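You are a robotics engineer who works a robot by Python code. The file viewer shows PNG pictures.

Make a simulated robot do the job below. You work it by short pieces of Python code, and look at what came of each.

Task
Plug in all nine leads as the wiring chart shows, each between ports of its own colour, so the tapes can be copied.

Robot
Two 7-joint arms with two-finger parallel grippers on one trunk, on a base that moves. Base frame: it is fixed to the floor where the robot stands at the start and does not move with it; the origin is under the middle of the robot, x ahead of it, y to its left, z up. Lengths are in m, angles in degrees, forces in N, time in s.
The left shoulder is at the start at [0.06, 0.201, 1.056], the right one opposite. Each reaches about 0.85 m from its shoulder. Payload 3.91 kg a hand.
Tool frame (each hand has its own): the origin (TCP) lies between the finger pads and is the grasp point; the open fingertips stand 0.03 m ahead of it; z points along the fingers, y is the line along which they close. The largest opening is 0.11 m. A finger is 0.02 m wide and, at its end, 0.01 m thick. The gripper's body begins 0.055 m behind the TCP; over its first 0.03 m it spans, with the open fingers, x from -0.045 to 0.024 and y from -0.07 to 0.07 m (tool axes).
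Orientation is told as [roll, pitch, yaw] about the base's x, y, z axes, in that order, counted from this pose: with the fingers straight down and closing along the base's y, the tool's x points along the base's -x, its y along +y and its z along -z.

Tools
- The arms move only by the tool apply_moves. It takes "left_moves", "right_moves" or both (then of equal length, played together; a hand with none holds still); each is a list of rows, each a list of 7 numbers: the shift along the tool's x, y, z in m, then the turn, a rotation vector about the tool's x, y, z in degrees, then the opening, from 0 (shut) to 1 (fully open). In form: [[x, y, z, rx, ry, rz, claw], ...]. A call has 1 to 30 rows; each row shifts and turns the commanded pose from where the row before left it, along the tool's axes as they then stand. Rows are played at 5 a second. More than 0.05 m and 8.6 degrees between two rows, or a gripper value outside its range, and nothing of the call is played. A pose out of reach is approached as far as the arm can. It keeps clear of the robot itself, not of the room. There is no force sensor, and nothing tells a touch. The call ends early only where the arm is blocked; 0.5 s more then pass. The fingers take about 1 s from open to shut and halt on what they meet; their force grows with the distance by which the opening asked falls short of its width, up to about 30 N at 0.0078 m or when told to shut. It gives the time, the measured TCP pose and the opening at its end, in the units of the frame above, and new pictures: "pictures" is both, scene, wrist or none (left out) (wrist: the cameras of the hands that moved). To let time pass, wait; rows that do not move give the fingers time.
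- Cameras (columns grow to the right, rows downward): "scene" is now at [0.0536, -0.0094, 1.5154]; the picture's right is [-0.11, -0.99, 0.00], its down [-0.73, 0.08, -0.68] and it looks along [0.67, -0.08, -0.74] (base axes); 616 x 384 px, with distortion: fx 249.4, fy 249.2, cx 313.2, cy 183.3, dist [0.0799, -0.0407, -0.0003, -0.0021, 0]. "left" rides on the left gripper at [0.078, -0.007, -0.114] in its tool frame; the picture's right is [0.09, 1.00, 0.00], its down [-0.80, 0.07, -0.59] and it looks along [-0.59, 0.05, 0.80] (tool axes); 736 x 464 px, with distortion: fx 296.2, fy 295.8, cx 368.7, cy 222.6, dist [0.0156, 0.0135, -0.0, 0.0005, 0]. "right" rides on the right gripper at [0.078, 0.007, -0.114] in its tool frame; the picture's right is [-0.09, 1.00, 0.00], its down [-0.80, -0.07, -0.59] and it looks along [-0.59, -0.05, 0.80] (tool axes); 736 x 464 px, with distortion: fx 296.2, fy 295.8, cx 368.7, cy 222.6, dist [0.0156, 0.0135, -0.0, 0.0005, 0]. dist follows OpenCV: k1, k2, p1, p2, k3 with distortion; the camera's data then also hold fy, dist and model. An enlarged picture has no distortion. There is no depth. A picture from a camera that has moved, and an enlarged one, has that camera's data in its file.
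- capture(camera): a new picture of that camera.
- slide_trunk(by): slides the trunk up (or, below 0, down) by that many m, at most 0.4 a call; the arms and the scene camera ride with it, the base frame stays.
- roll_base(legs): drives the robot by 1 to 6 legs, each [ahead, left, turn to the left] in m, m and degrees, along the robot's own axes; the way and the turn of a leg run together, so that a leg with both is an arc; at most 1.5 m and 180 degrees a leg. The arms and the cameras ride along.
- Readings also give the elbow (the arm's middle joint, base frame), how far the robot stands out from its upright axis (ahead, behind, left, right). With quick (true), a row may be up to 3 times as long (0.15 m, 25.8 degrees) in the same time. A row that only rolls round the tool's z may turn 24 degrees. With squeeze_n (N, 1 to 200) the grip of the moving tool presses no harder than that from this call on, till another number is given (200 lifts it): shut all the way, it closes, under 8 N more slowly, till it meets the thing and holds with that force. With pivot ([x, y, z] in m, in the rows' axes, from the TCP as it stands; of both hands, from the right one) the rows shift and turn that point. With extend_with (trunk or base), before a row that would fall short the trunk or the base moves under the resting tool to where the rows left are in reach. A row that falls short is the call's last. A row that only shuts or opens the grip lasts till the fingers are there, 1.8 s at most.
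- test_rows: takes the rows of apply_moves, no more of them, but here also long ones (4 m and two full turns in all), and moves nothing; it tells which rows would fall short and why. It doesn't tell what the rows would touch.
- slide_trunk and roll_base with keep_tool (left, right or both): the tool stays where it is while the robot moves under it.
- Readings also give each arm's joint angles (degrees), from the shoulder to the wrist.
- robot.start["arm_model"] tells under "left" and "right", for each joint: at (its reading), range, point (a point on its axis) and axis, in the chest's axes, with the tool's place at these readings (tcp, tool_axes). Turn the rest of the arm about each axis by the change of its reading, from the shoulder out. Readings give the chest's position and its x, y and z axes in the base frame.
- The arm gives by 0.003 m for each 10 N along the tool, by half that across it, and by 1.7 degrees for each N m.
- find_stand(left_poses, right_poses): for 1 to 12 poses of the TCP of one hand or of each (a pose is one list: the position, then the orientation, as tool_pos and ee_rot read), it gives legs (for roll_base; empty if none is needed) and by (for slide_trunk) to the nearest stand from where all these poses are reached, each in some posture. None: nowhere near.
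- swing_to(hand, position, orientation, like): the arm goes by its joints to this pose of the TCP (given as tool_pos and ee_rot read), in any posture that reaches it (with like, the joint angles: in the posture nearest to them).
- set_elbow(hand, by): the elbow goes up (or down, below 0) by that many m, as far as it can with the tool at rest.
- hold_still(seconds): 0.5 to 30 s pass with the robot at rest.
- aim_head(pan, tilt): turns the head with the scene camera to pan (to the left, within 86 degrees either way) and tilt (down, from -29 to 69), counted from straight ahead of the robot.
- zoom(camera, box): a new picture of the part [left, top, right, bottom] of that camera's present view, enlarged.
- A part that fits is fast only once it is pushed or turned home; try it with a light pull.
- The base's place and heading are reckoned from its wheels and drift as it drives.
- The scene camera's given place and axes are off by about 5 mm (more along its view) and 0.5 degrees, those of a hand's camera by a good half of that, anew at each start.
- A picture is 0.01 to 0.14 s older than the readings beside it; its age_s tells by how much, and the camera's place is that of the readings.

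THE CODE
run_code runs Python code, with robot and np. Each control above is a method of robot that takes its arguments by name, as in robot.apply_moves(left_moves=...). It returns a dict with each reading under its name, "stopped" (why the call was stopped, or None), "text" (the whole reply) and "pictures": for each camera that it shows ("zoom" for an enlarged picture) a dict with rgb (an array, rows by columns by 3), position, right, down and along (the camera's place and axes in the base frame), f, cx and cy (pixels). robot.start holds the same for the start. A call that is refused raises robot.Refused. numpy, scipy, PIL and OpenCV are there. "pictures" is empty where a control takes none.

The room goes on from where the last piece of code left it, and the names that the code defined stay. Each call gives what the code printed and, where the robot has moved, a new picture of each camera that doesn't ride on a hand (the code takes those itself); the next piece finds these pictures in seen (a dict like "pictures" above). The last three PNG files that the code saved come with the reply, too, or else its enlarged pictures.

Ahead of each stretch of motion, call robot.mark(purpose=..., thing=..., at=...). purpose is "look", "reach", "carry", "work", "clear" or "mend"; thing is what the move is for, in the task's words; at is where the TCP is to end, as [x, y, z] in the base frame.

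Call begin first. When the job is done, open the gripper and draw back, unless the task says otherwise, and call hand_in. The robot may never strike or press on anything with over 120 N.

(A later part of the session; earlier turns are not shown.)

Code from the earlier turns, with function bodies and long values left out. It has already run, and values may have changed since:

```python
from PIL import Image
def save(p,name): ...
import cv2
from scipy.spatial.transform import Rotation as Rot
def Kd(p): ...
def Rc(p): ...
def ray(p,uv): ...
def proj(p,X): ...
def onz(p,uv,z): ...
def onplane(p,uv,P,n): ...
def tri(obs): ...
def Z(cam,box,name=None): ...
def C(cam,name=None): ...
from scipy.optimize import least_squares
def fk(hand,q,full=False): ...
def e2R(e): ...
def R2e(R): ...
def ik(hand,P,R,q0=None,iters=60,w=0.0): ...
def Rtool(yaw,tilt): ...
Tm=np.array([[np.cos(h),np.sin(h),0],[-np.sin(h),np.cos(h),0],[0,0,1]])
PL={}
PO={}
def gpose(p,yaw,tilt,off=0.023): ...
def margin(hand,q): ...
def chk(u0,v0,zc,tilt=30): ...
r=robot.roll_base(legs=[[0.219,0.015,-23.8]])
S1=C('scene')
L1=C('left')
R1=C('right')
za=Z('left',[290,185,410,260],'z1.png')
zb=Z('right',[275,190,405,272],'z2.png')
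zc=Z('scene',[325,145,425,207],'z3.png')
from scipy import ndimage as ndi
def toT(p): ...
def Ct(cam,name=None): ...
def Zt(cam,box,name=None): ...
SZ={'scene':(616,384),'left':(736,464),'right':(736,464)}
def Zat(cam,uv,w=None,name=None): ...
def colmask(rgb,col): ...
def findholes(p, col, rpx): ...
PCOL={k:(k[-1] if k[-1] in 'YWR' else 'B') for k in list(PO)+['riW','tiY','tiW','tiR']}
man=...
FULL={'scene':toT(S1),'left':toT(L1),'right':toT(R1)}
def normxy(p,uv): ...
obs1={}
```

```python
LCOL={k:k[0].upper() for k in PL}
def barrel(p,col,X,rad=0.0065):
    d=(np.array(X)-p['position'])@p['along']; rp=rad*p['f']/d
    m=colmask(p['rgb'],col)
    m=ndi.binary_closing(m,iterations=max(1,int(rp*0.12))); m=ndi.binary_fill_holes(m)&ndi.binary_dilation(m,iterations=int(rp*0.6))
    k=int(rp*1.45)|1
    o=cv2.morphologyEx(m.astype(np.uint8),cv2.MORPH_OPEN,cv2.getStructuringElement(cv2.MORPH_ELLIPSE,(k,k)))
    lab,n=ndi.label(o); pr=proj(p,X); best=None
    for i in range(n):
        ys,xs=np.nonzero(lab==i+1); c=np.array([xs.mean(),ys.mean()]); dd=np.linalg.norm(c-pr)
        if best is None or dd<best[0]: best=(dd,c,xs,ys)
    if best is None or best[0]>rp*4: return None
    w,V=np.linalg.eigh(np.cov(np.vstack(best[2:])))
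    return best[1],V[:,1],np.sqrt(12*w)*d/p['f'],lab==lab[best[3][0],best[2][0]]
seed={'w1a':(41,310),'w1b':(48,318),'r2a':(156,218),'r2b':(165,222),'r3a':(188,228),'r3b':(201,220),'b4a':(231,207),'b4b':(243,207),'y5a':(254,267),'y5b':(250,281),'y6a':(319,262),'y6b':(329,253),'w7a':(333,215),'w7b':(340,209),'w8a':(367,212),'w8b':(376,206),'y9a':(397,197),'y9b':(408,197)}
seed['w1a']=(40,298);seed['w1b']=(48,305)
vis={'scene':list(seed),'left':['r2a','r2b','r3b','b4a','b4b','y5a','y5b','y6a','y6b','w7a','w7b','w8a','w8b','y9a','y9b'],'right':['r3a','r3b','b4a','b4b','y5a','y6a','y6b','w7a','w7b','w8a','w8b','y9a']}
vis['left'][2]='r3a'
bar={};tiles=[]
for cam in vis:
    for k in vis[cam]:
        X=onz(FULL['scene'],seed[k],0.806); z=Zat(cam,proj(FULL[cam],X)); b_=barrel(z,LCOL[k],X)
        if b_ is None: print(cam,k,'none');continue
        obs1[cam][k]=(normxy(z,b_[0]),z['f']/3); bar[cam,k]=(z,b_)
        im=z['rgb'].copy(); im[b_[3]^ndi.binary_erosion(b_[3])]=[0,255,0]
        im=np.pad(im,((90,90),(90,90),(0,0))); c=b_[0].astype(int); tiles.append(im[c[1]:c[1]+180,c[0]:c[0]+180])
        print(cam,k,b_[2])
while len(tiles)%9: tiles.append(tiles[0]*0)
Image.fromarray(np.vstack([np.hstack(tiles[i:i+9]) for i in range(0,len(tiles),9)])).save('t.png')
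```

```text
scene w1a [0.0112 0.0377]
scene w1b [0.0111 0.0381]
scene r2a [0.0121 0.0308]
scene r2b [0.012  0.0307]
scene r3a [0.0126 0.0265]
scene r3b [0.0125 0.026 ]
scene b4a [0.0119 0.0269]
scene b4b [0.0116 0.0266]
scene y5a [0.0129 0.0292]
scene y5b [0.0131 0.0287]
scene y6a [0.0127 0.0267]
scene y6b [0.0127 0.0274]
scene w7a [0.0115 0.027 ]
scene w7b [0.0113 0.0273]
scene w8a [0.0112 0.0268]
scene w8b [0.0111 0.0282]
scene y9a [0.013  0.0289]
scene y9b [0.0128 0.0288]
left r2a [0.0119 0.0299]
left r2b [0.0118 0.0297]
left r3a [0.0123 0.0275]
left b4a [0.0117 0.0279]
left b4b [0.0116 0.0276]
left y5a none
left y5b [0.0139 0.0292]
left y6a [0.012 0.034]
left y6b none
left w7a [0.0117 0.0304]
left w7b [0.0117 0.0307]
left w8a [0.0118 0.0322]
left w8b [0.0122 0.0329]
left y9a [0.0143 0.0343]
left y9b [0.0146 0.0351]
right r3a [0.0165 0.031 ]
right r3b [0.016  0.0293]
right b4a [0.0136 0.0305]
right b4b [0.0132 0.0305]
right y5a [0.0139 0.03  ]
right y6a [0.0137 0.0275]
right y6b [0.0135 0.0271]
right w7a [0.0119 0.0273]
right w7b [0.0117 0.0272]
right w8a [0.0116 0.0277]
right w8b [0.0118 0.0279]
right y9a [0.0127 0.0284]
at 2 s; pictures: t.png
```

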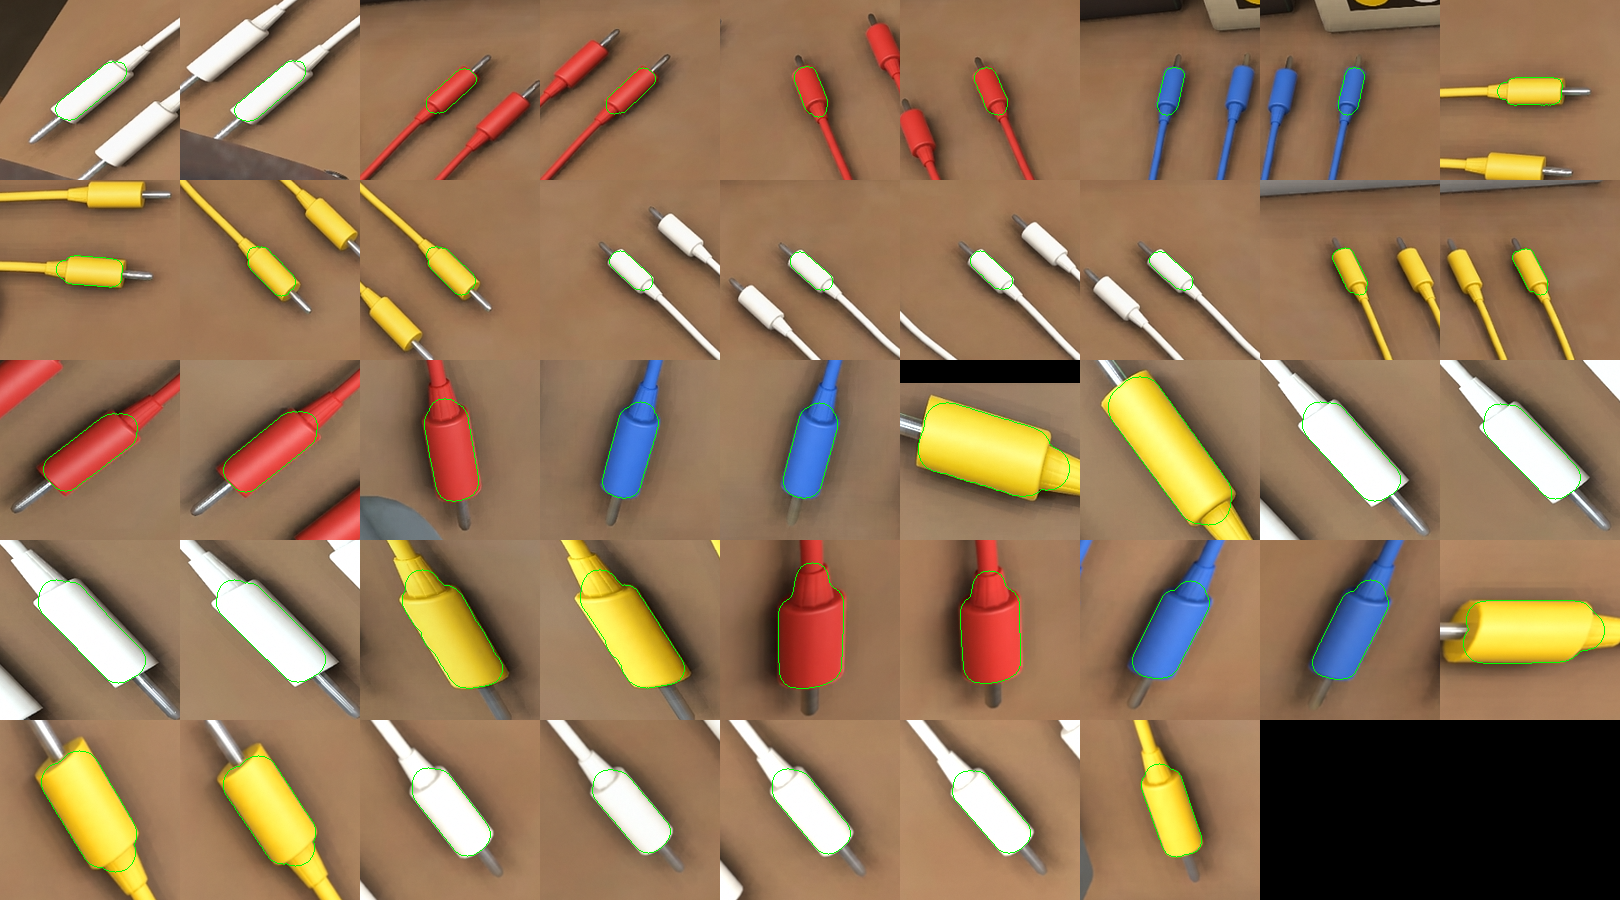

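```python
VIEWS=[]
for cam in obs1: VIEWS.append(dict(cam=cam,pos=FULL[cam]['position'].copy(),R=Rc(FULL[cam]),obs=obs1[cam]))
DEV={'tape':['tiY','tiW','tiR','tY','tW','tR'],'mix':['miY','miW','miR','ph','moY','moW','moR'],'rec':['riY','riW','riR','roY','roW','roR'],'mon':['monY','monW'],'sp':['sp']}
DEVOF={k:d for d in DEV for k in DEV[d]}
PO['tiY']=np.array([0.885,0.57,0.845]);PO['tiW']=np.array([0.885,0.54,0.845]);PO['tiR']=np.array([0.885,0.51,0.845])
MOUNT={c:np.zeros(6) for c in('scene','left','right')}
PTS={k:onz(FULL['scene'],seed[k],0.806) for k in seed}
DYAW={d:0. for d in DEV}; ZP=0.806
def campose(pos,R,m):
    return pos+R@m[:3], R@Rot.from_rotvec(m[3:]).as_matrix()
def BA(verbose=True,sp=0.0005,sr=0.1):
    global ZP
    names=[k for k in PTS if sum(k in v['obs'] for v in VIEWS)>=2]; ports=list(DEVOF)
    x0=np.r_[np.concatenate([MOUNT[c] for c in MOUNT]),np.concatenate([v.get('n',np.zeros(6)) for v in VIEWS]),
             np.concatenate([[np.mean([PO[k][0] for k in DEV[d]]),DYAW[d],np.mean([PO[k][2] for k in DEV[d]])] for d in DEV]),[PO[k][1] for k in ports],ZP,np.concatenate([PTS[k][:2] for k in names])]
    nv=len(VIEWS); vc={d:np.mean([PO[k][1] for k in DEV[d]]) for d in DEV}
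    def un(x):
        M={c:x[6*i:6*i+6] for i,c in enumerate(MOUNT)}; i=18; N=x[i:i+6*nv].reshape(-1,6); i+=6*nv
        D={d:x[i+3*j:i+3*j+3] for j,d in enumerate(DEV)}; i+=3*len(DEV); P={}
        for k in ports:
            d=D[DEVOF[k]]; P[k]=np.array([d[0]-d[1]*(x[i]-vc[DEVOF[k]]),x[i],d[2]]); i+=1
        zp=x[i]; i+=1
        for k in names: P[k]=np.array([x[i],x[i+1],zp]); i+=2
        return M,N,D,P,zp
    def res(x,detail=False):
        M,N,D,P,zp=un(x); r=[]; det=[]
        for c in M:
            s=1 if c=='scene' else 0.6
            r+=list(M[c][:3]/(np.array([0.004,0.004,0.006])*s))+list(M[c][3:]/np.radians(0.4*s))
        for d in D: r.append(D[d][1]/0.04)
        r.append((D['sp'][0]-D['tape'][0]-0.012)/0.03)
        for v,n in zip(VIEWS,N):
            r+=list(n[:3]/sp)+list(n[3:]/np.radians(sr))
            pos,R=campose(v['pos'],v['R'],M[v['cam']]+n); ks=[k for k in v['obs'] if k in P]
            if not ks: det.append({}); continue
            Y=(np.array([P[k] for k in ks])-pos)@R
            e=(Y[:,:2]/Y[:,2:]-np.array([v['obs'][k][0] for k in ks]))
            r+=list((e*np.array([v['obs'][k][1] for k in ks])[:,None]/0.7).ravel())
            det.append({k:np.round(e[i]*Y[i,2]*1000,2) for i,k in enumerate(ks)})
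        return det if detail else np.array(r)
    s=least_squares(res,x0,loss='soft_l1',f_scale=2,x_scale=0.001)
    M,N,D,P,ZP=un(s.x)
    for c in M: MOUNT[c]=M[c].copy()
    for v,n in zip(VIEWS,N): v['n']=n.copy()
    for d in D: DYAW[d]=D[d][1]
    for k in P: (PO if k in DEVOF else PTS)[k]=P[k]
    if verbose:
        sd=np.sqrt(np.diag(np.linalg.pinv(s.jac.T@s.jac)))
        print('cost',round(s.cost,1),'n',len(s.fun),'zp',round(ZP,4))
        for i,c in enumerate(M): print(c,np.round(M[c][:3]*1000,1),np.round(np.degrees(M[c][3:]),2),'sd',np.round(sd[6*i:6*i+3]*1000,1),np.round(np.degrees(sd[6*i+3:6*i+6]),2))
        for j,d in enumerate(D): print(d,np.round(D[d][[0,2]],4),'yaw',round(np.degrees(D[d][1]),2),'sd',sd[18+6*nv+3*j:18+6*nv+3*j+3])
        for v in VIEWS[-6:]: print(' n',v['cam'],np.round(v['n'][:3]*1000,1),np.round(np.degrees(v['n'][3:]),2))
    return res(s.x,True)
det=BA()
for d in det: print({k:tuple(map(float,v)) for k,v in d.items()})
for k in PO: print(k,PO[k])
for k in PTS: print(k,PTS[k])
```

```text
cost 9.7 n 234 zp 0.8088
scene [-1.3 -0.9  0.9] [ 0.21 -0.43 -0.15] sd [2.2 2.7 3.8] [0.2  0.19 0.17]
left [-0.3  1.3  1.7] [ 0.08  0.06 -0.19] sd [2.1 1.9 2.7] [0.18 0.14 0.17]
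right [-0.5 -1.7 -2. ] [-0.11 -0.09  0.19] sd [2.2 1.9 2.6] [0.17 0.15 0.16]
tape [0.8877 0.8381] yaw 1.85 sd [0.0049 0.0036 0.0054]
mix [0.8721 0.838 ] yaw -0.69 sd [0.0044 0.0034 0.0053]
rec [0.8872 0.8377] yaw -0.68 sd [0.0046 0.0036 0.0053]
mon [0.8871 0.9324] yaw -0.7 sd [0.0046 0.0083 0.0045]
sp [0.8997 0.9224] yaw -0.0 sd [0.0304 0.04   0.0304]
 n left [-0.   0.1  0. ] [ 0.01  0.01 -0.03]
 n right [-0.  -0.1 -0. ] [-0.02 -0.02  0.03]
 n scene [-0. -0.  0.] [ 0.01 -0.02 -0.01]
{'tR': (0.01, -0.02), 'tW': (-0.02, 0.04), 'tY': (0.04, 0.06), 'miR': (0.01, 0.05), 'miW': (0.01, 0.01), 'miY': (0.05, -0.04), 'ph': (-0.02, -0.01), 'moY': (-0.07, -0.04), 'riW': (0.0, -0.11), 'riR': (0.0, -0.03), 'roY': (-0.02, -0.0), 'roW': (0.04, -0.05), 'roR': (-0.0, -0.07), 'monY': (-0.03, 0.04), 'monW': (0.02, 0.07), 'tiY': (0.05, 0.0), 'tiW': (-0.09, -0.01), 'r2a': (0.08, -0.01), 'r2b': (0.07, -0.02), 'r3a': (-0.03, -0.73), 'b4a': (-0.01, -0.16), 'b4b': (-0.07, -0.07), 'y5b': (0.11, -0.03), 'y6a': (0.06, 0.48), 'w7a': (-0.09, 0.1), 'w7b': (-0.01, 0.08), 'w8a': (0.14, 0.07), 'w8b': (0.06, 0.08), 'y9a': (-0.16, 0.38), 'y9b': (-0.08, 0.1)}
{'tR': (-0.02, -0.04), 'tW': (0.03, -0.03), 'tY': (-0.01, -0.02), 'miY': (-0.03, 0.04), 'miW': (-0.03, -0.05), 'miR': (-0.03, 0.0), 'moY': (0.06, -0.0), 'moW': (0.0, 0.02), 'moR': (-0.01, 0.01), 'riY': (-0.01, 0.04), 'riW': (0.02, 0.01), 'riR': (0.01, 0.09), 'roY': (0.04, 0.05), 'roW': (-0.07, 0.05), 'roR': (0.04, 0.09), 'monY': (0.01, -0.11), 'monW': (-0.03, -0.07), 'sp': (0.0, -0.0), 'r3a': (0.16, 0.79), 'r3b': (0.11, 0.14), 'b4a': (0.01, 0.17), 'b4b': (0.07, 0.09), 'y5a': (-0.09, -0.05), 'y6a': (-0.09, -0.55), 'y6b': (0.07, 0.02), 'w7a': (0.15, -0.03), 'w7b': (-0.01, -0.09), 'w8a': (-0.11, -0.04), 'w8b': (-0.09, -0.1), 'y9a': (0.11, -0.39)}
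{'tiY': (0.16, 0.05), 'tiW': (-0.29, 0.03), 'tiR': (-0.0, -0.04), 'tY': (0.12, -0.1), 'tW': (0.04, -0.09), 'tR': (-0.01, 0.1), 'miY': (0.05, -0.04), 'miW': (-0.07, 0.02), 'miR': (-0.07, 0.01), 'ph': (-0.1, -0.01), 'moY': (-0.07, 0.1), 'moW': (0.01, -0.06), 'moR': (-0.03, -0.11), 'riY': (-0.07, -0.12), 'riW': (0.04, 0.11), 'roY': (0.02, -0.03), 'roW': (-0.05, 0.07), 'roR': (0.07, 0.03), 'monY': (-0.08, -0.22), 'monW': (0.04, 0.09), 'r2a': (0.26, -0.08), 'r2b': (0.22, -0.12), 'r3a': (0.13, 0.13), 'r3b': (0.42, 0.44), 'b4a': (-0.1, -0.0), 'b4b': (-0.04, 0.05), 'y5a': (-0.39, -0.13), 'y5b': (0.53, -0.19), 'y6a': (0.4, 0.31), 'y6b': (0.31, 0.04), 'w7a': (0.22, 0.22), 'w7b': (0.0, -0.01), 'w8a': (0.38, 0.35), 'w8b': (0.08, 0.14), 'y9a': (-0.14, 0.29), 'y9b': (-0.36, 0.46)}
tY [0.8892 0.4024 0.8381]
tW [0.8902 0.3706 0.8381]
tR [0.8913 0.3389 0.8381]
miY [0.8738 0.2382 0.838 ]
miW [0.8734 0.2063 0.838 ]
miR [0.873  0.1744 0.838 ]
ph [0.8721 0.1038 0.838 ]
moY [0.8713 0.0331 0.838 ]
moW [0.8709 0.0012 0.838 ]
moR [ 0.8705 -0.0307  0.838 ]
riY [ 0.8885 -0.1164  0.8377]
riR [ 0.8877 -0.1802  0.8377]
roY [ 0.8869 -0.251   0.8377]
roW [ 0.8865 -0.283   0.8377]
roR [ 0.8861 -0.3149  0.8377]
monY [ 0.8873 -0.1961  0.9324]
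monW [ 0.887  -0.228   0.9324]
sp [0.8997 0.4076 0.9224]
riW [ 0.8881 -0.1483  0.8377]
tiY [0.8834 0.5812 0.8381]
tiW [0.8845 0.5498 0.8381]
tiR [0.8855 0.5176 0.8381]
w1a [0.5779 0.741  0.806 ]
w1b [0.5572 0.7094 0.806 ]
r2a [0.8106 0.5263 0.8088]
r2b [0.7896 0.4928 0.8088]
r3a [0.7581 0.4154 0.8088]
r3b [0.7827 0.3808 0.8088]
b4a [0.8279 0.2914 0.8088]
b4b [0.8248 0.2512 0.8088]
y5a [0.603  0.1951 0.8088]
y5b [0.5661 0.2016 0.8088]
y6a [0.603  0.0068 0.8088]
y6b [ 0.6271 -0.0253  0.8088]
w7a [ 0.7623 -0.0601  0.8088]
w7b [ 0.7848 -0.0929  0.8088]
w8a [ 0.7673 -0.1793  0.8088]
w8b [ 0.7835 -0.2156  0.8088]
y9a [ 0.8171 -0.304   0.8088]
y9b [ 0.8135 -0.3434  0.8088]
at 2 s; pictures: none, as the robot has not moved
```

```python
def corr(p,cam):
    q=dict(p); pos,R=campose(np.array(p['position']),Rc(p),MOUNT[cam])
    q['position']=pos; q['right'],q['down'],q['along']=R.T; return q
YAW={}
for k in seed:
    ys=[]
    for cam in('scene','left','right'):
        if (cam,k) in bar:
            z,b_=bar[cam,k]; z=corr(z,cam); A=onz(z,b_[0]-b_[1]*20,ZP);B=onz(z,b_[0]+b_[1]*20,ZP)
            y=np.degrees(np.arctan2(*(B-A)[[1,0]])); y=PL[k][1]+((y-PL[k][1]+90)%180-90); ys.append(y)
    YAW[k]=float(np.median(ys)); print(k,np.round(ys,1),round(PL[k][1],1))
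    if k[:2]=='w1': z,b_=bar['scene',k]; PTS[k]=onz(corr(z,'scene'),b_[0],ZP)
for zc in(1.056,0.956,0.88): print(zc); chk(0.211,0.059,zc,25)
```

```text
w1a [143.7] 141.1
w1b [144.2] 139.0
r2a [-34.3 -33.7] -43.2
r2b [-33.6 -33.1] -45.2
r3a [28.2 27.8 26.1] 28.8
r3b [28.1 26.7] 23.9
b4a [-4.2 -3.6 -6.6] -2.5
b4b [-5.8 -5.3 -8.1] 0.7
y5a [-94.9 -92.7] -93.3
y5b [-99.6 -98.5] -102.5
y6a [-144.1 -143.8 -144.1] -145.0
y6b [-143.7 -143.5] -145.1
w7a [35.5 35.3 34.6] 27.6
w7b [35.1 35.5 35. ] 27.9
w8a [31.8 32.2 31.3] 25.7
w8b [31.5 32.3 30.3] 24.7
y9a [4.3 7.9 3.5] 2.7
y9b [4.4 6.9] -2.3
1.056
w1a   | l OK  [ 31  59 -40  53  -5  60  97] m51                 | r --  [-108  117   45    3  -23  114 -153] m1          
r2a   | l OK  [ 39  57  10  54   0  53 -81] m52                 | r --  [ -70  117   19    3  -57  102 -171] m1          
r3a   | l OK  [ -4  48 -27  98 -35  10  48] m54                 | r --  [-49 111  21   3 -43  65  23] m1                 
b4a   | l OK  [ -2  53 -11  88 -29  15  17] m64                 | r OK  [-39  96   7  24 -45  60  59] m22                
y5a   | l OK  [ 20  43  17 116 -17  25 -85] m36                 | r OK  [-66  84 -34  66   8  71 138] m34                
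y6a   | l OK  [ -4  66  28  90 -29  53 -97] m52                 | r OK  [-60  81 -59  91  38  71 141] m31                
w7a   | l OK  [-47  79 -16  63 -30  48  90] m39                 | r OK  [ -2  50   0 101 -48  11  17] m51                
w8a   | l OK  [-49 101 -10  18 -29  72  83] m16                 | r OK  [ 19  45   9  99 -34  15 -13] m53                
y9a   | l --  [-41 117  -5   3 -28 114   8] m1                  | r OK  [ 25  50   6  81 -30  22  -5] m68                
y9b   | l --  [-41 117  -2   3 -27 114  -8] m1                  | r OK  [ 28  49   5  79 -27  22  -5] m69                
tY    | l OK  [ 13  52  -5  72 -17  28  -6] m66                 | r --  [ -42  117  -16    3  -72  110 -143] m1          
miR   | l OK  [-17  57 -12  80 -32  25  34] m61                 | r OK  [-29  77   5  53 -48  48  58] m41                
ph    | l OK  [-24  62 -12  76 -33  28  42] m56                 | r OK  [-23  69   3  65 -50  40  57] m49                
moY   | l OK  [-29  68 -11  68 -33  34  48] m50                 | r OK  [-18  63   1  74 -51  34  54] m55                
riY   | l OK  [-36  89  -6  28 -30  56  48] m26                 | r OK  [ -2  55   1  78 -45  29  34] m63                
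roR   | l --  [-38 117  -3   3 -26 114  -5] m1                  | r OK  [ 22  51   6  70 -28  31  -3] m67                
monY  | l --  [-42 108  -3   3 -28  94  34] m1                  | r OK  [  6  43   6  76 -35  39  16] m74                
sp    | l OK  [  9  45  -6  67 -13  39  -8] m65                 | r --  [ -50   88   -4   42  -80   48 -171] m1          
0.956
w1a   | l OK  [ 27  50 -42  52  -6  69  94] m46                 | r --  [-106  117   44    3  -22  114 -151] m1          
r2a   | l OK  [ 33  48   4  54   5  62 -79] m52                 | r --  [ -75  117   14    3  -62  113 -171] m1          
r3a   | l OK  [ -5  34 -22  98 -33  25  41] m54                 | r --  [-51 103  22   3 -43  74  21] m1                 
b4a   | l OK  [ -4  41  -8  88 -25  28  12] m64                 | r OK  [-41  88   9  23 -44  69  55] m21                
y5a   | l OK  [ 12  27  14 116  -2  40 -90] m36                 | r OK  [-68  74 -35  66   5  82 137] m33                
y6a   | l OK  [ -7  54  31  90 -20  63 -98] m52                 | r OK  [-65  72 -66  91  32  82 142] m30                
w7a   | l OK  [-49  69 -14  62 -30  58  85] m49                 | r OK  [  1  37  10 100 -38  26   7] m52                
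w8a   | l OK  [-51  92 -10  17 -27  81  79] m15                 | r OK  [ 17  33  12  98 -24  28 -19] m54                
y9a   | l --  [-44 117  -5   3 -29 114  13] m1                  | r OK  [ 22  39   6  81 -24  33  -8] m71                
y9b   | l --  [-46 117  -2   3 -28 114  -1] m1                  | r OK  [ 24  38   5  79 -22  33  -8] m73                
tY    | l OK  [  8  42  -6  70 -14  39  -8] m68                 | r --  [ -45  117  -14    3  -70  110 -138] m1          
miR   | l OK  [-18  47  -9  78 -29  37  29] m71                 | r OK  [-30  69   8  50 -45  58  52] m48                
ph    | l OK  [-25  52  -8  74 -31  41  37] m66                 | r OK  [-24  60   8  63 -46  52  51] m58                
moY   | l OK  [-30  58  -7  66 -31  46  43] m60                 | r OK  [-18  53   7  72 -46  46  47] m65                
riY   | l OK  [-38  83  -4  24 -28  67  43] m22                 | r OK  [ -2  46   6  76 -40  41  28] m72                
roR   | l --  [-42 117  -4   3 -27 114   2] m1                  | r OK  [ 19  42   7  68 -24  42  -5] m66                
monY  | l --  [-43 108  -4   3 -30 114  22] m1                  | r OK  [  4  37   9  68 -31  53  12] m62                
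sp    | l OK  [  5  39  -7  60 -12  53  -9] m58                 | r --  [ -50   81    1   42  -78   50 -171] m1          
0.88
w1a   | l OK  [ 25  45 -44  47  -7  78  91] m37                 | r --  [-105  117   43    3  -22  114 -151] m1          
r2a   | l OK  [ 29  43   1  49   6  71 -76] m44                 | r --  [ -75  117   12    3  -66  113 -171] m1          
r3a   | l OK  [ -7  26 -19  94 -31  37  37] m58                 | r --  [-55 102  22   3 -43  85  15] m1                 
b4a   | l OK  [ -7  34  -7  84 -22  39  10] m68                 | r OK  [-43  88  11   9 -44  81  48] m7                 
y5a   | l OK  [  3  17   9 111   3  53 -90] m41                 | r OK  [-68  68 -35  61   2  91 136] m24                
y6a   | l OK  [-11  47  31  86 -14  73 -98] m42                 | r OK  [-68  64 -70  87  26  91 144] m24                
w7a   | l OK  [-50  63 -13  58 -29  67  80] m48                 | r OK  [  0  30  15  97 -31  38   2] m55                
w8a   | l --  [-50  96  -8   3 -29  96  71] m1                  | r OK  [ 14  26  12  94 -19  39 -21] m58                
y9a   | l --  [-47 117  -6   3 -30 114  17] m1                  | r OK  [ 19  32   6  77 -20  43 -10] m72                
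y9b   | l --  [-48 117  -3   3 -28 114   4] m1                  | r OK  [ 21  32   4  75 -19  44 -10] m71                
tY    | l OK  [  5  38  -7  64 -12  50  -8] m62                 | r --  [ -48  117   -5    3  -61  114 -103] m1          
miR   | l OK  [-20  42  -7  73 -27  48  26] m67                 | r OK  [-32  66  10  43 -43  68  47] m41                
ph    | l OK  [-26  47  -6  68 -29  51  33] m64                 | r OK  [-26  56  10  57 -43  61  46] m54                
moY   | l OK  [-32  54  -6  60 -29  56  39] m58                 | r OK  [-19  49  10  67 -43  56  42] m59                
riY   | l --  [-39  88  -3   3 -28  84  36] m1                  | r OK  [ -4  41   9  70 -37  52  24] m63                
roR   | l --  [-44 117  -5   3 -28 114   6] m1                  | r OK  [ 16  38   7  62 -22  53  -7] m60                
monY  | l --  [-43 106  -5   3 -29 114  18] m1                  | r OK  [  0  35   9  58 -29  65   9] m50                
sp    | l OK  [  2  38  -8  49 -11  66 -10] m47                 | r --  [ -58   89  -10   41  -78   77 -171] m1
at 2 s; pictures: none, as the robot has not moved
```

```python
FT={}
FT['r0']=Zat('right',(250,205),160);FT['r1']=Zat('right',(495,190),160);FT['l0']=Zat('left',(240,185),160);FT['l1']=Zat('left',(490,205),160)
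Image.fromarray(np.vstack([np.hstack([FT['r0']['rgb'],FT['r1']['rgb']]),np.hstack([FT['l0']['rgb'],FT['l1']['rgb']])])).save('t.png')
print([ (k,FT[k]['rgb'].shape) for k in FT])
ST=dict(r if 'left_tool_pos' in r else {})
print(ST.keys())
```

```text
[('r0', (461, 736, 3)), ('r1', (461, 736, 3)), ('l0', (461, 736, 3)), ('l1', (461, 736, 3))]
dict_keys(['stopped', 'text', 'time_s', 'left_tool_pos', 'left_ee_rot', 'left_grip_width', 'left_joint angles', 'left_elbow', 'right_tool_pos', 'right_ee_rot', 'right_grip_width', 'right_joint angles', 'right_elbow', 'trunk travel left (down, up)', 'robot x, y, heading', 'stands out', 'chest position', 'chest axes', 'head pan, tilt', 'pictures'])
at 2 s; pictures: t.png
```

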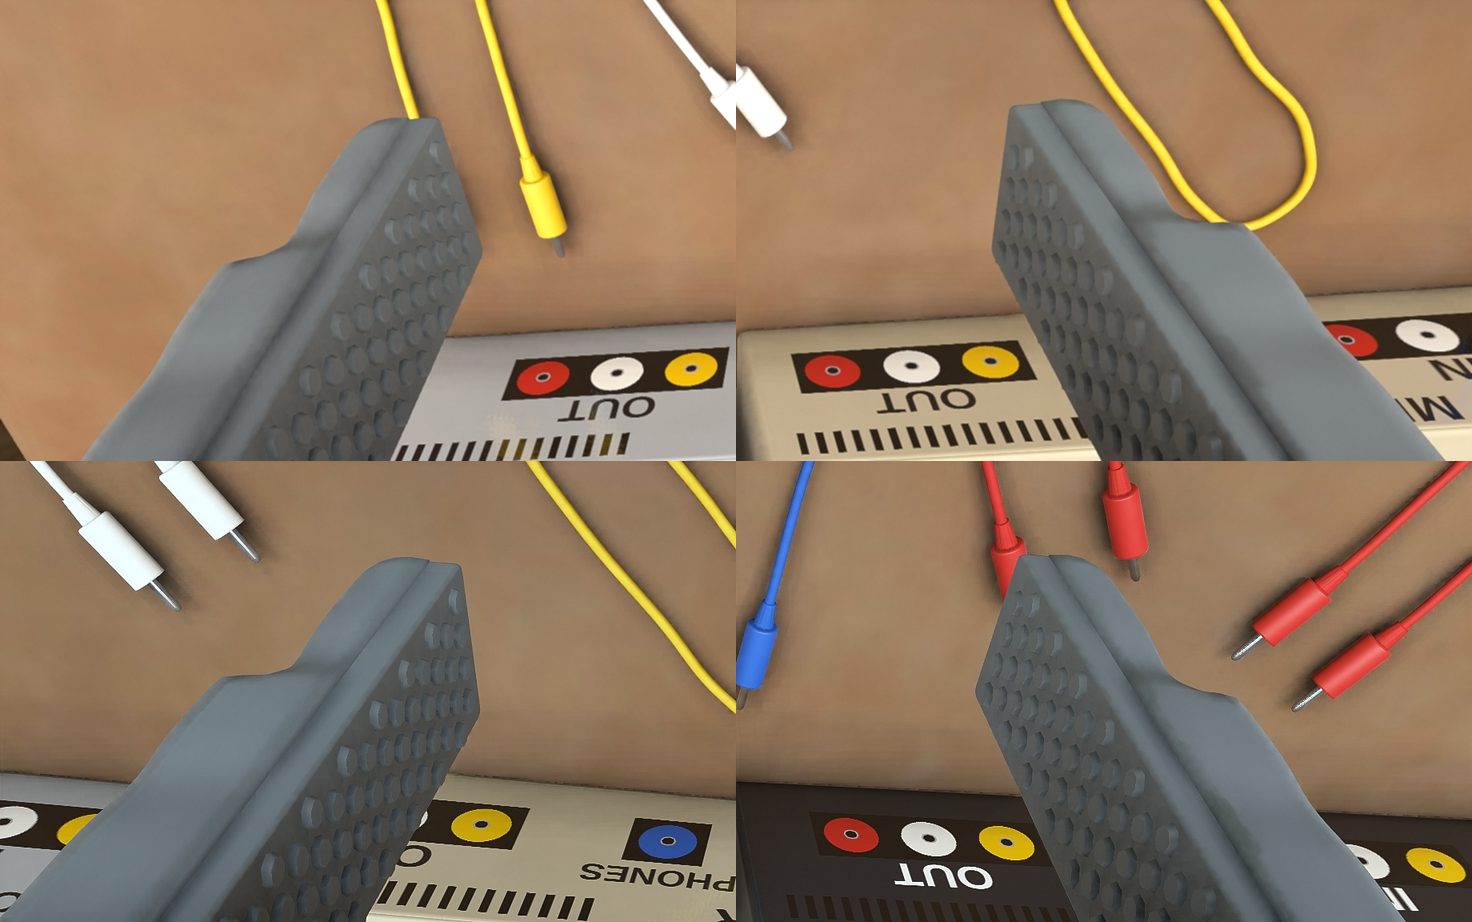

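```python
def tool(hand,st=None):
    st=st or ST
    return Tm@np.array(st[hand+'_tool_pos']),Tm@e2R(st[hand+'_ee_rot'])
def intool(p,hand,st=None):
    P,R=tool(hand,st); q=dict(p); q['position']=R.T@(p['position']-P)
    for k in('right','down','along'): q[k]=R.T@p[k]
    return q
CORN={'r0':[(438.5,118.5),(482.5,250)],'r1':[(274.5,105.5),(256,250)],'l0':[(461.5,103.5),(479.5,249)],'l1':[(282.5,94.5),(239.5,230)]}
for k in CORN:
    hand='right' if k[0]=='r' else 'left'
    for f in (lambda p:p, lambda p:corr(p,hand)):
        q=intool(f(FT[k]),hand)
        print(k,[onplane(q,uv,[0,0.055*(1 if k[1]=='1' else -1),0],np.array([0,1.,0]))*1000 for uv in CORN[k]])
    print('   ',{a:intool(FT[k],hand)[a] for a in('position','right','down','along')})
```

```text
r0 [array([  3.2663, -55.    ,  32.4762]), array([-15.9647, -55.    ,  32.6101])]
r0 [array([  6.2889, -55.    ,  30.7838]), array([-12.7156, -55.    ,  30.7231])]
    {'position': array([ 0.077 ,  0.0086, -0.1133]), 'right': array([-0.0878,  0.9962,  0.0005]), 'down': array([-0.8007, -0.0704, -0.595 ]), 'along': array([-0.5926, -0.0526,  0.8037])}
r1 [array([ 8.7459, 55.    , 23.0544]), array([-9.3515, 55.    , 22.8341])]
r1 [array([10.2951, 55.    , 23.4955]), array([-8.0848, 55.    , 23.4273])]
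    {'position': array([ 0.077 ,  0.0086, -0.1133]), 'right': array([-0.0878,  0.9962,  0.0005]), 'down': array([-0.8007, -0.0704, -0.595 ]), 'along': array([-0.5926, -0.0526,  0.8037])}
l0 [array([ 12.1763, -55.    ,  24.1324]), array([ -5.5305, -55.    ,  23.3601])]
l0 [array([ 10.1706, -55.    ,  24.6287]), array([ -7.6245, -55.    ,  24.0474])]
    {'position': array([ 0.0784, -0.0067, -0.1138]), 'right': array([0.0849, 0.9964, 0.0015]), 'down': array([-0.8005,  0.0691, -0.5955]), 'along': array([-0.5934,  0.0492,  0.8034])}
l1 [array([ 7.4995, 55.    , 31.9742]), array([-11.6543,  55.    ,  31.7706])]
l1 [array([ 5.765 , 55.    , 32.8232]), array([-13.3088,  55.    ,  32.4949])]
    {'position': array([ 0.0784, -0.0067, -0.1138]), 'right': array([0.0849, 0.9964, 0.0015]), 'down': array([-0.8005,  0.0691, -0.5955]), 'along': array([-0.5934,  0.0492,  0.8034])}
at 2 s; pictures: none, as the robot has not moved
```

```python
from scipy.interpolate import PchipInterpolator
from scipy.spatial.transform import Slerp
def camtool(hand):
    s=-1 if hand=='left' else 1
    Rm=(Rot.from_euler('z',5*s,degrees=True)*Rot.from_matrix(np.array([[0,1,0],[-np.cos(np.radians(36.4)),0,-np.sin(np.radians(36.4))],[-np.sin(np.radians(36.4)),0,np.cos(np.radians(36.4))]]).T)).as_matrix()
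    return np.array([0.0777,0.0068*s,-0.114]),Rm
print(camtool('left')[1].T,camtool('right')[1].T)
TIPC={}
for hand in('left','right'):
    h_=hand[0]; Rm=camtool(hand)[1]@Rot.from_rotvec(MOUNT[hand][3:]).as_matrix(); yc=Rm.T@np.array([0,1.,0]); ms=[]
    for i in(0,1):
        a_=np.r_[normxy(FT[h_+'0'],CORN[h_+'0'][i]),1];b_=np.r_[normxy(FT[h_+'1'],CORN[h_+'1'][i]),1]
        s_,rs,_,_=np.linalg.lstsq(np.c_[-a_,b_],yc*0.11,rcond=None); m=(a_*s_[0]+b_*s_[1])/2; ms.append(m)
        print(hand,i,(camtool(hand)[0]+Rm@m)*1000,np.sqrt(rs)*1000)
    TIPC[hand]=np.array(ms)
def upd(r):
    global ST
    ST={k:v for k,v in r.items() if k not in('pictures',)}
    return r
CMD={h_:None for h_ in('left','right')}; GRIP={'left':1.,'right':1.}
def rv(Ra,Rb): return Rot.from_matrix(Ra.T@Rb).as_rotvec()
def poses(hand,wps,step=0.04,astep=7.8,n=None):
    P0,R0_=CMD[hand]; W=[(P0,R0_,GRIP[hand])]+[(np.array(w[0],float),w[1],w[2],*w[3:]) for w in wps]
    t=[0]
    for a,b in zip(W,W[1:]):
        st=b[3] if len(b)>3 else step
        t.append(t[-1]+max(np.linalg.norm(b[0]-a[0])/st,np.degrees(np.linalg.norm(rv(a[1],b[1])))/astep,0.3))
    t=np.array(t); fp=PchipInterpolator(t,np.array([w[0] for w in W])) ; sl=Slerp(t,Rot.from_matrix([w[1] for w in W])); g=[w[2] for w in W]
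    N=n or max(1,int(np.ceil(t[-1]+(1.2 if t[-1]>1.5 else 0))))
    while True:
        wgt=np.ones(N)
        if N>=3: wgt[0]=0.55; wgt[-1]=0.45
        s=np.minimum(np.cumsum(wgt)/wgt.sum()*t[-1],t[-1])
        out=[(fp(x),sl(x).as_matrix(),float(np.interp(x,t,g))) for x in s]
        prev=[W[0]]+out[:-1]
        if all(np.linalg.norm(a[0]-b[0])<0.049 and np.degrees(np.linalg.norm(rv(a[1],b[1])))<8.5 for a,b in zip(prev,out)): return out
        N+=1
def torows(hand,ps):
    P,R=CMD[hand]; rows=[]
    for p,r_,g in ps:
        rows.append([float(x) for x in np.r_[R.T@(p-P),np.degrees(rv(R,r_)),g]]); P,R=p,r_
    return rows
def play(ps,test=False,**kw):
    # ps: {hand: list of poses}
    N=max(len(v) for v in ps.values()); ps={h_:v+[v[-1]]*(N-len(v)) for h_,v in ps.items()}
    if test:
        r=robot.test_rows(**{h_+'_moves':torows(h_,v)[:30] for h_,v in ps.items()}); print(N,r['text']); return
    for i in range(0,N,30):
        r=upd(robot.apply_moves(**{h_+'_moves':torows(h_,v[i:i+30]) for h_,v in ps.items()},**kw))
        for h_,v in ps.items():
            e=v[i:i+30][-1]; CMD[h_]=(e[0],e[1]); GRIP[h_]=e[2]; P,R=tool(h_)
            print(f"{h_} t={r['time_s']} rows={N} at",P,'err mm',np.round((P-e[0])*1000,1),'deg',np.round(np.degrees(rv(e[1],R)),2),'w',r[h_+'_grip_width'],'q',np.round(r[h_+'_joint angles']).astype(int))
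        if r['stopped']:
            print('STOPPED',r['text'])
            for h_ in ps: CMD[h_]=tool(h_)
            raise RuntimeError('stopped')
    return r
def go(hand,wps,test=False,step=0.04,n=None,**kw): return play({hand:poses(hand,wps,step,n=n)},test,**kw)
def mark(purpose,thing,P): robot.mark(purpose=purpose,thing=thing,at=[round(float(x),4) for x in Tm.T@np.array(P)])
mark('reach','leads on the table',tool('right')[0]-[0,0,0.1])
r=upd(robot.slide_trunk(by=-0.10)); print(r['text'])
for h_ in CMD: CMD[h_]=tool(h_)
```

```text
[[ 0.0872  0.9962  0.    ]
 [-0.8018  0.0702 -0.5934]
 [-0.5912  0.0517  0.8049]] [[-0.0872  0.9962 -0.    ]
 [-0.8018 -0.0702 -0.5934]
 [-0.5912 -0.0517  0.8049]]
left 0 [ 9.5332 -1.2397 28.5284] [0.2477]
left 1 [-8.958  -1.2592 28.1322] [0.2883]
right 0 [ 6.3848 -0.0204 27.6896] [0.3209]
right 1 [-12.3704  -0.0338  27.6523] [0.001]
time_s: 3.8
left_tool_pos: [0.6583, -0.0823, 1.0539]
left_ee_rot: [0.1, 0.2, -23.5]
left_grip_width: 0.11
left_joint angles: [-26.6, 16.7, -2.1, 84.9, -17.6, 87.1, 26.8]
left_elbow: [0.4575, 0.1591, 1.2781]
right_tool_pos: [0.5047, -0.37, 1.0758]
right_ee_rot: [0.1, 0.1, -23.6]
right_grip_width: 0.1101
right_joint angles: [-5.7, 8.5, 15.5, 87.4, -20.9, 91.8, 22.0]
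right_elbow: [0.1917, -0.361, 1.2735]
trunk travel left (down, up): [-0.4, 0.19]
robot x, y, heading: [0.2164, -0.0332, -23.5]
stands out: [0.477, 0.287, 0.344, 0.385]
chest position: [0.2168, -0.0312, 0.9554]
chest axes: [[0.9163, -0.4005, -0.0014], [0.4005, 0.9163, 0.0002], [0.0012, -0.0007, 1.0]]
head pan, tilt: [-6.4, 47.3]
at 4 s; pictures: scene
```

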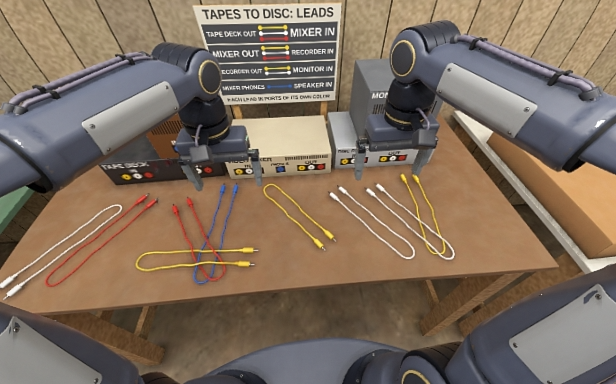

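```python
def observe(cam,keys=None,tol=0.012,full=None,add=True):
    F=full or Ct(cam); Fc=corr(F,cam); W,H=SZ[cam]; obs={}; zs=[]
    for k in (keys or list(DEVOF)):
        X=PO[k]; d=(X-Fc['position'])@Fc['along']
        if d<0.05: continue
        uv=proj(Fc,X)
        if not(8<uv[0]<W-8 and 8<uv[1]<(H-8 if cam=='scene' else 285)): continue
        z=None
        for zz in zs:
            u2=proj(corr(zz,cam),X); mg=0.014*zz['f']/d
            if mg<u2[0]<W-mg and mg<u2[1]<zz['rgb'].shape[0]-mg: z=zz;break
        if z is None: z=Zat(cam,uv,max(W/6,F['f']*0.09/d)); zs.append(z)
        pr=proj(corr(z,cam),X); rpx=0.0024*z['f']/d
        hs=[h_ for h_ in findholes(z,PCOL[k],rpx) if np.linalg.norm(h_[0]-pr)<tol*z['f']/d*(2 if k=='sp' else 1) and h_[1]>0.85]
        if hs: obs[k]=(normxy(z,hs[0][0]),min(z['f'],d/0.00015))
    v=dict(cam=cam,pos=F['position'].copy(),R=Rc(F),obs=obs,full=F,t=ST['time_s'])
    if add and obs: VIEWS.append(v)
    print(cam,'sees',list(obs)); return v
def addplugs(v,keys):
    cam=v['cam'];Fc=corr(v['full'],cam)
    for k in keys:
        d=(PTS[k]-Fc['position'])@Fc['along']
        z=Zat(cam,proj(Fc,PTS[k]),max(SZ[cam][0]/6,Fc['f']*0.1/d)); b_=barrel(corr(z,cam),LCOL[k],PTS[k])
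        if b_ is not None and 0.024<b_[2][1]<0.036: v['obs'][k]=(normxy(z,b_[0]),d/0.0006)
        else: print('no',k)
vs=observe('scene');vl=observe('left');vr=observe('right')
addplugs(vs,['r2a','r2b','r3a','r3b','b4a','b4b','y5a','y5b','y6a','y6b','w7a','w7b','w8a','w8b','y9a'])
det=BA(sp=0.0008)
for d in det[-3:]: print({k:tuple(map(float,v)) for k,v in d.items()})
Image.fromarray(np.hstack([vl['full']['rgb'],vr['full']['rgb']])).save('t.png')
```

```text
scene sees ['tiY', 'tiW', 'tiR', 'tR', 'miY', 'miW', 'ph', 'moY', 'moW', 'moR', 'riY', 'roY', 'roW', 'roR']
left sees ['tiY', 'riW', 'riR', 'roY', 'roW']
right sees ['tW', 'tR', 'miY', 'miW', 'moY', 'moW', 'moR', 'roR']
cost 15.7 n 336 zp 0.8064
scene [-0.7 -0.6 -0.1] [ 0.19 -0.47 -0.12] sd [2.  2.3 3.1] [0.15 0.16 0.15]
left [0.2 1.5 1.8] [ 0.07  0.03 -0.21] sd [1.9 1.9 2.5] [0.16 0.13 0.15]
right [-0.7 -1.7 -1.6] [-0.1  -0.08  0.21] sd [1.9 1.9 2.5] [0.15 0.13 0.15]
tape [0.889  0.8358] yaw 1.8 sd [0.0036 0.0034 0.0037]
mix [0.8735 0.8355] yaw -0.72 sd [0.0032 0.0032 0.0036]
rec [0.8886 0.8352] yaw -0.72 sd [0.0033 0.0033 0.0036]
mon [0.8885 0.9303] yaw -0.74 sd [0.0033 0.0082 0.0032]
sp [0.901  0.9207] yaw 0.0 sd [0.0302 0.04   0.0302]
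 n left [ 0.  -0.1  0.3] [0.04 0.05 0.02]
 n right [-0.7 -0.2 -0.1] [-0.   -0.01  0.04]
 n scene [ 0.  -0.  -0.3] [ 0.01 -0.01 -0.01]
 n scene [-0.   0.   0.3] [ 0.01 -0.01  0.  ]
 n left [ 0.   0.3 -0.2] [-0.03 -0.04 -0.06]
 n right [ 0.6  0.1 -0. ] [-0.01 -0.   -0.  ]
{'tiY': (0.14, 0.0), 'tiW': (-0.22, 0.11), 'tiR': (0.04, 0.02), 'tR': (0.0, -0.14), 'miY': (-0.07, 0.02), 'miW': (-0.03, -0.08), 'ph': (-0.12, -0.13), 'moY': (-0.12, 0.01), 'moW': (-0.13, 0.0), 'moR': (-0.11, 0.05), 'riY': (-0.19, 0.08), 'roY': (-0.02, -0.03), 'roW': (0.03, -0.03), 'roR': (-0.01, -0.19), 'r2a': (0.04, -0.06), 'r2b': (0.03, -0.11), 'r3a': (0.15, 0.15), 'r3b': (0.11, 0.12), 'b4a': (0.03, -0.08), 'b4b': (0.03, -0.09), 'y5a': (-0.27, -0.14), 'y5b': (0.08, -0.18), 'y6a': (0.27, 0.22), 'y6b': (0.17, -0.09), 'w7a': (0.05, 0.07), 'w7b': (0.14, 0.06), 'w8a': (0.08, 0.16), 'w8b': (0.06, 0.21), 'y9a': (-0.08, 0.11)}
{'tiY': (0.0, -0.01), 'riW': (0.01, 0.01), 'riR': (0.01, 0.03), 'roY': (0.01, -0.0), 'roW': (-0.04, -0.01)}
{'tW': (-0.05, 0.03), 'tR': (0.02, 0.0), 'miY': (-0.01, 0.02), 'miW': (0.02, -0.03), 'moY': (0.04, -0.1), 'moW': (0.02, 0.03), 'moR': (0.02, 0.03), 'roR': (-0.02, 0.02)}
at 4 s; pictures: t.png
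```

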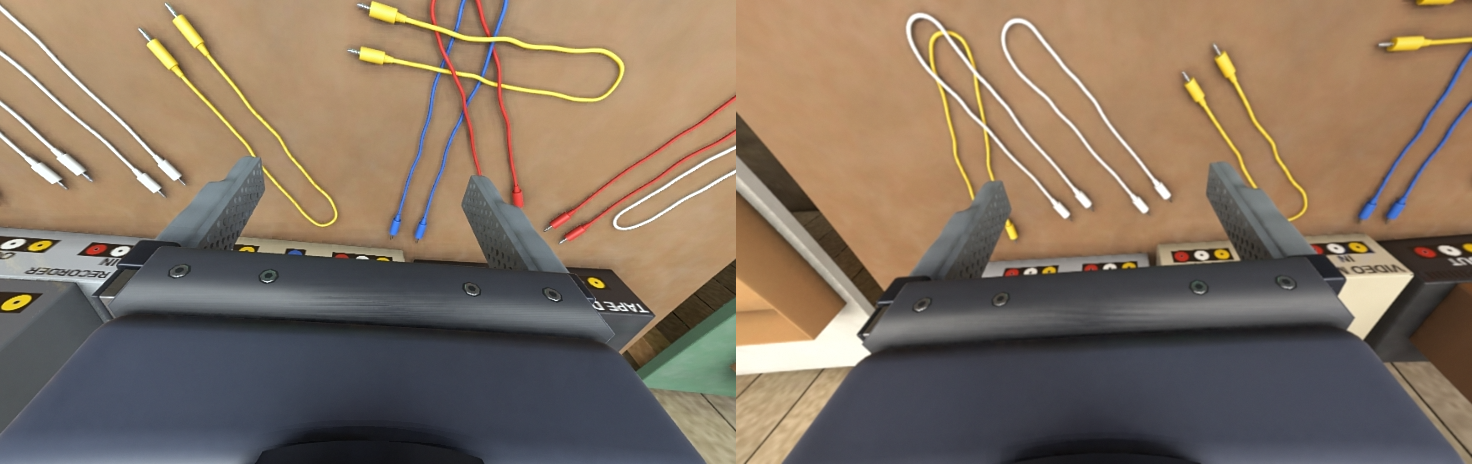

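```python
TILT=25; TIP=0.029; OPEN=0.032/0.11
def gp(p,yaw,back=0,up=0,tilt=None):
    R=Rtool(yaw,TILT if tilt is None else tilt); return np.array(p)-R[:,2]*(TIP+back)+np.array([0,0,up]),R
k='w7b'; P,R=gp(PTS[k],YAW[k],back=0.04,up=0.005)
mark('reach','white lead, first plug',gp(PTS[k],YAW[k])[0])
go('right',[(P,R,OPEN)],test=True)
r=go('right',[(P,R,OPEN)])
F=Ct('right','r.png')
```

```text
8 every row is in reach
right t=5.9 rows=8 at [ 0.7609 -0.1098  0.8727] err mm [-0.8  0.3 -1.2] deg [-0.03 -0.    0.15] w 0.0324 q [ 10  31  16  97 -25  35 -17]
at 6 s; pictures: scene, r.png
```

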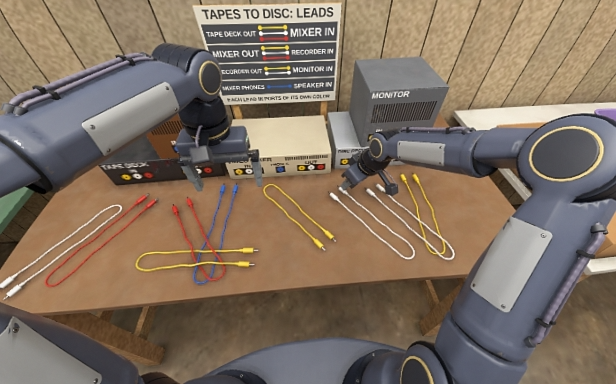

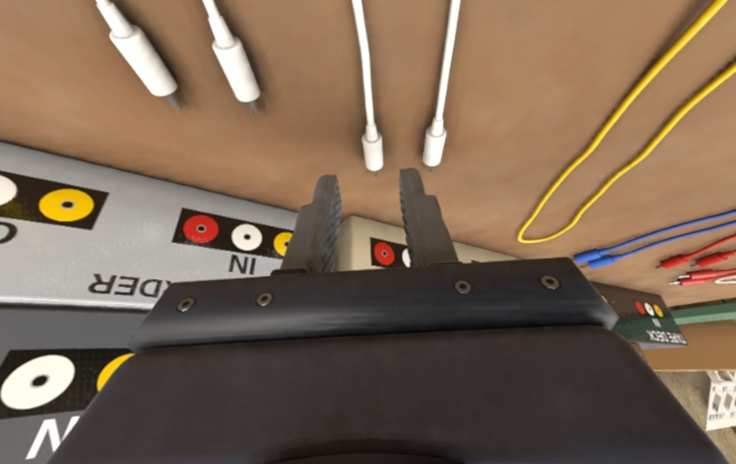

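```python
v=observe('right',full=F); addplugs(v,['w7a','w7b','w8a','w8b'])
det=BA(sp=0.0008)
print({k:tuple(map(float,x)) for k,x in det[-1].items()})
z=Zat('right',(385,160),160,'z1.png')
def tipworld(p,hand):
    q=corr(p,hand); return q['position']+TIPC[hand]@Rc(q).T
print(PTS['w7b'],tipworld(F,'right'))
print(proj(corr(z,'right'),tipworld(z,'right')))
```

```text
right sees ['moR', 'riW', 'riR', 'roY']
no w7b
cost 21.8 n 356 zp 0.8077
scene [ 0.   0.2 -0.8] [ 0.17 -0.5  -0.15] sd [1.9 2.2 2.6] [0.14 0.15 0.14]
left [-0.2  0.2  0.1] [ 0.1   0.05 -0.24] sd [1.5 1.6 1.8] [0.15 0.12 0.14]
right [-1.1 -2.3 -2.7] [-0.01 -0.09  0.19] sd [1.6 1.7 1.9] [0.12 0.12 0.13]
tape [0.8857 0.8371] yaw 1.82 sd [0.0021 0.0031 0.0022]
mix [0.8705 0.8369] yaw -0.69 sd [0.0016 0.0029 0.0021]
rec [0.8854 0.8369] yaw -0.7 sd [0.0017 0.003  0.0022]
mon [0.8854 0.9316] yaw -0.73 sd [0.0016 0.008  0.002 ]
sp [0.8977 0.9219] yaw -0.0 sd [0.0301 0.04   0.0302]
 n right [-0.5 -0.4  0.1] [-0.01  0.04  0.02]
 n scene [ 0.1 -0.  -0.1] [ 0.   -0.02 -0.01]
 n scene [-0.1  0.   0.1] [ 0.01 -0.01  0.  ]
 n left [-0.   0.2 -0.4] [-0.03 -0.04 -0.06]
 n right [ 0.9  0.1 -0.3] [-0.02  0.04 -0.02]
 n right [-0.5  0.   0.1] [ 0.03 -0.11  0.03]
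{'moR': (0.03, -0.03), 'riW': (-0.0, -0.02), 'riR': (-0.02, 0.0), 'roY': (-0.04, -0.02), 'w7a': (-0.09, 0.25), 'w8a': (0.11, 0.51), 'w8b': (0.41, 0.39)}
[ 0.783  -0.0932  0.8077] [[ 0.764  -0.109   0.8443]
 [ 0.7779 -0.0993  0.8523]]
[[289.6122 285.3508]
 [303.5972 423.1723]]
at 6 s; pictures: z1.png
```

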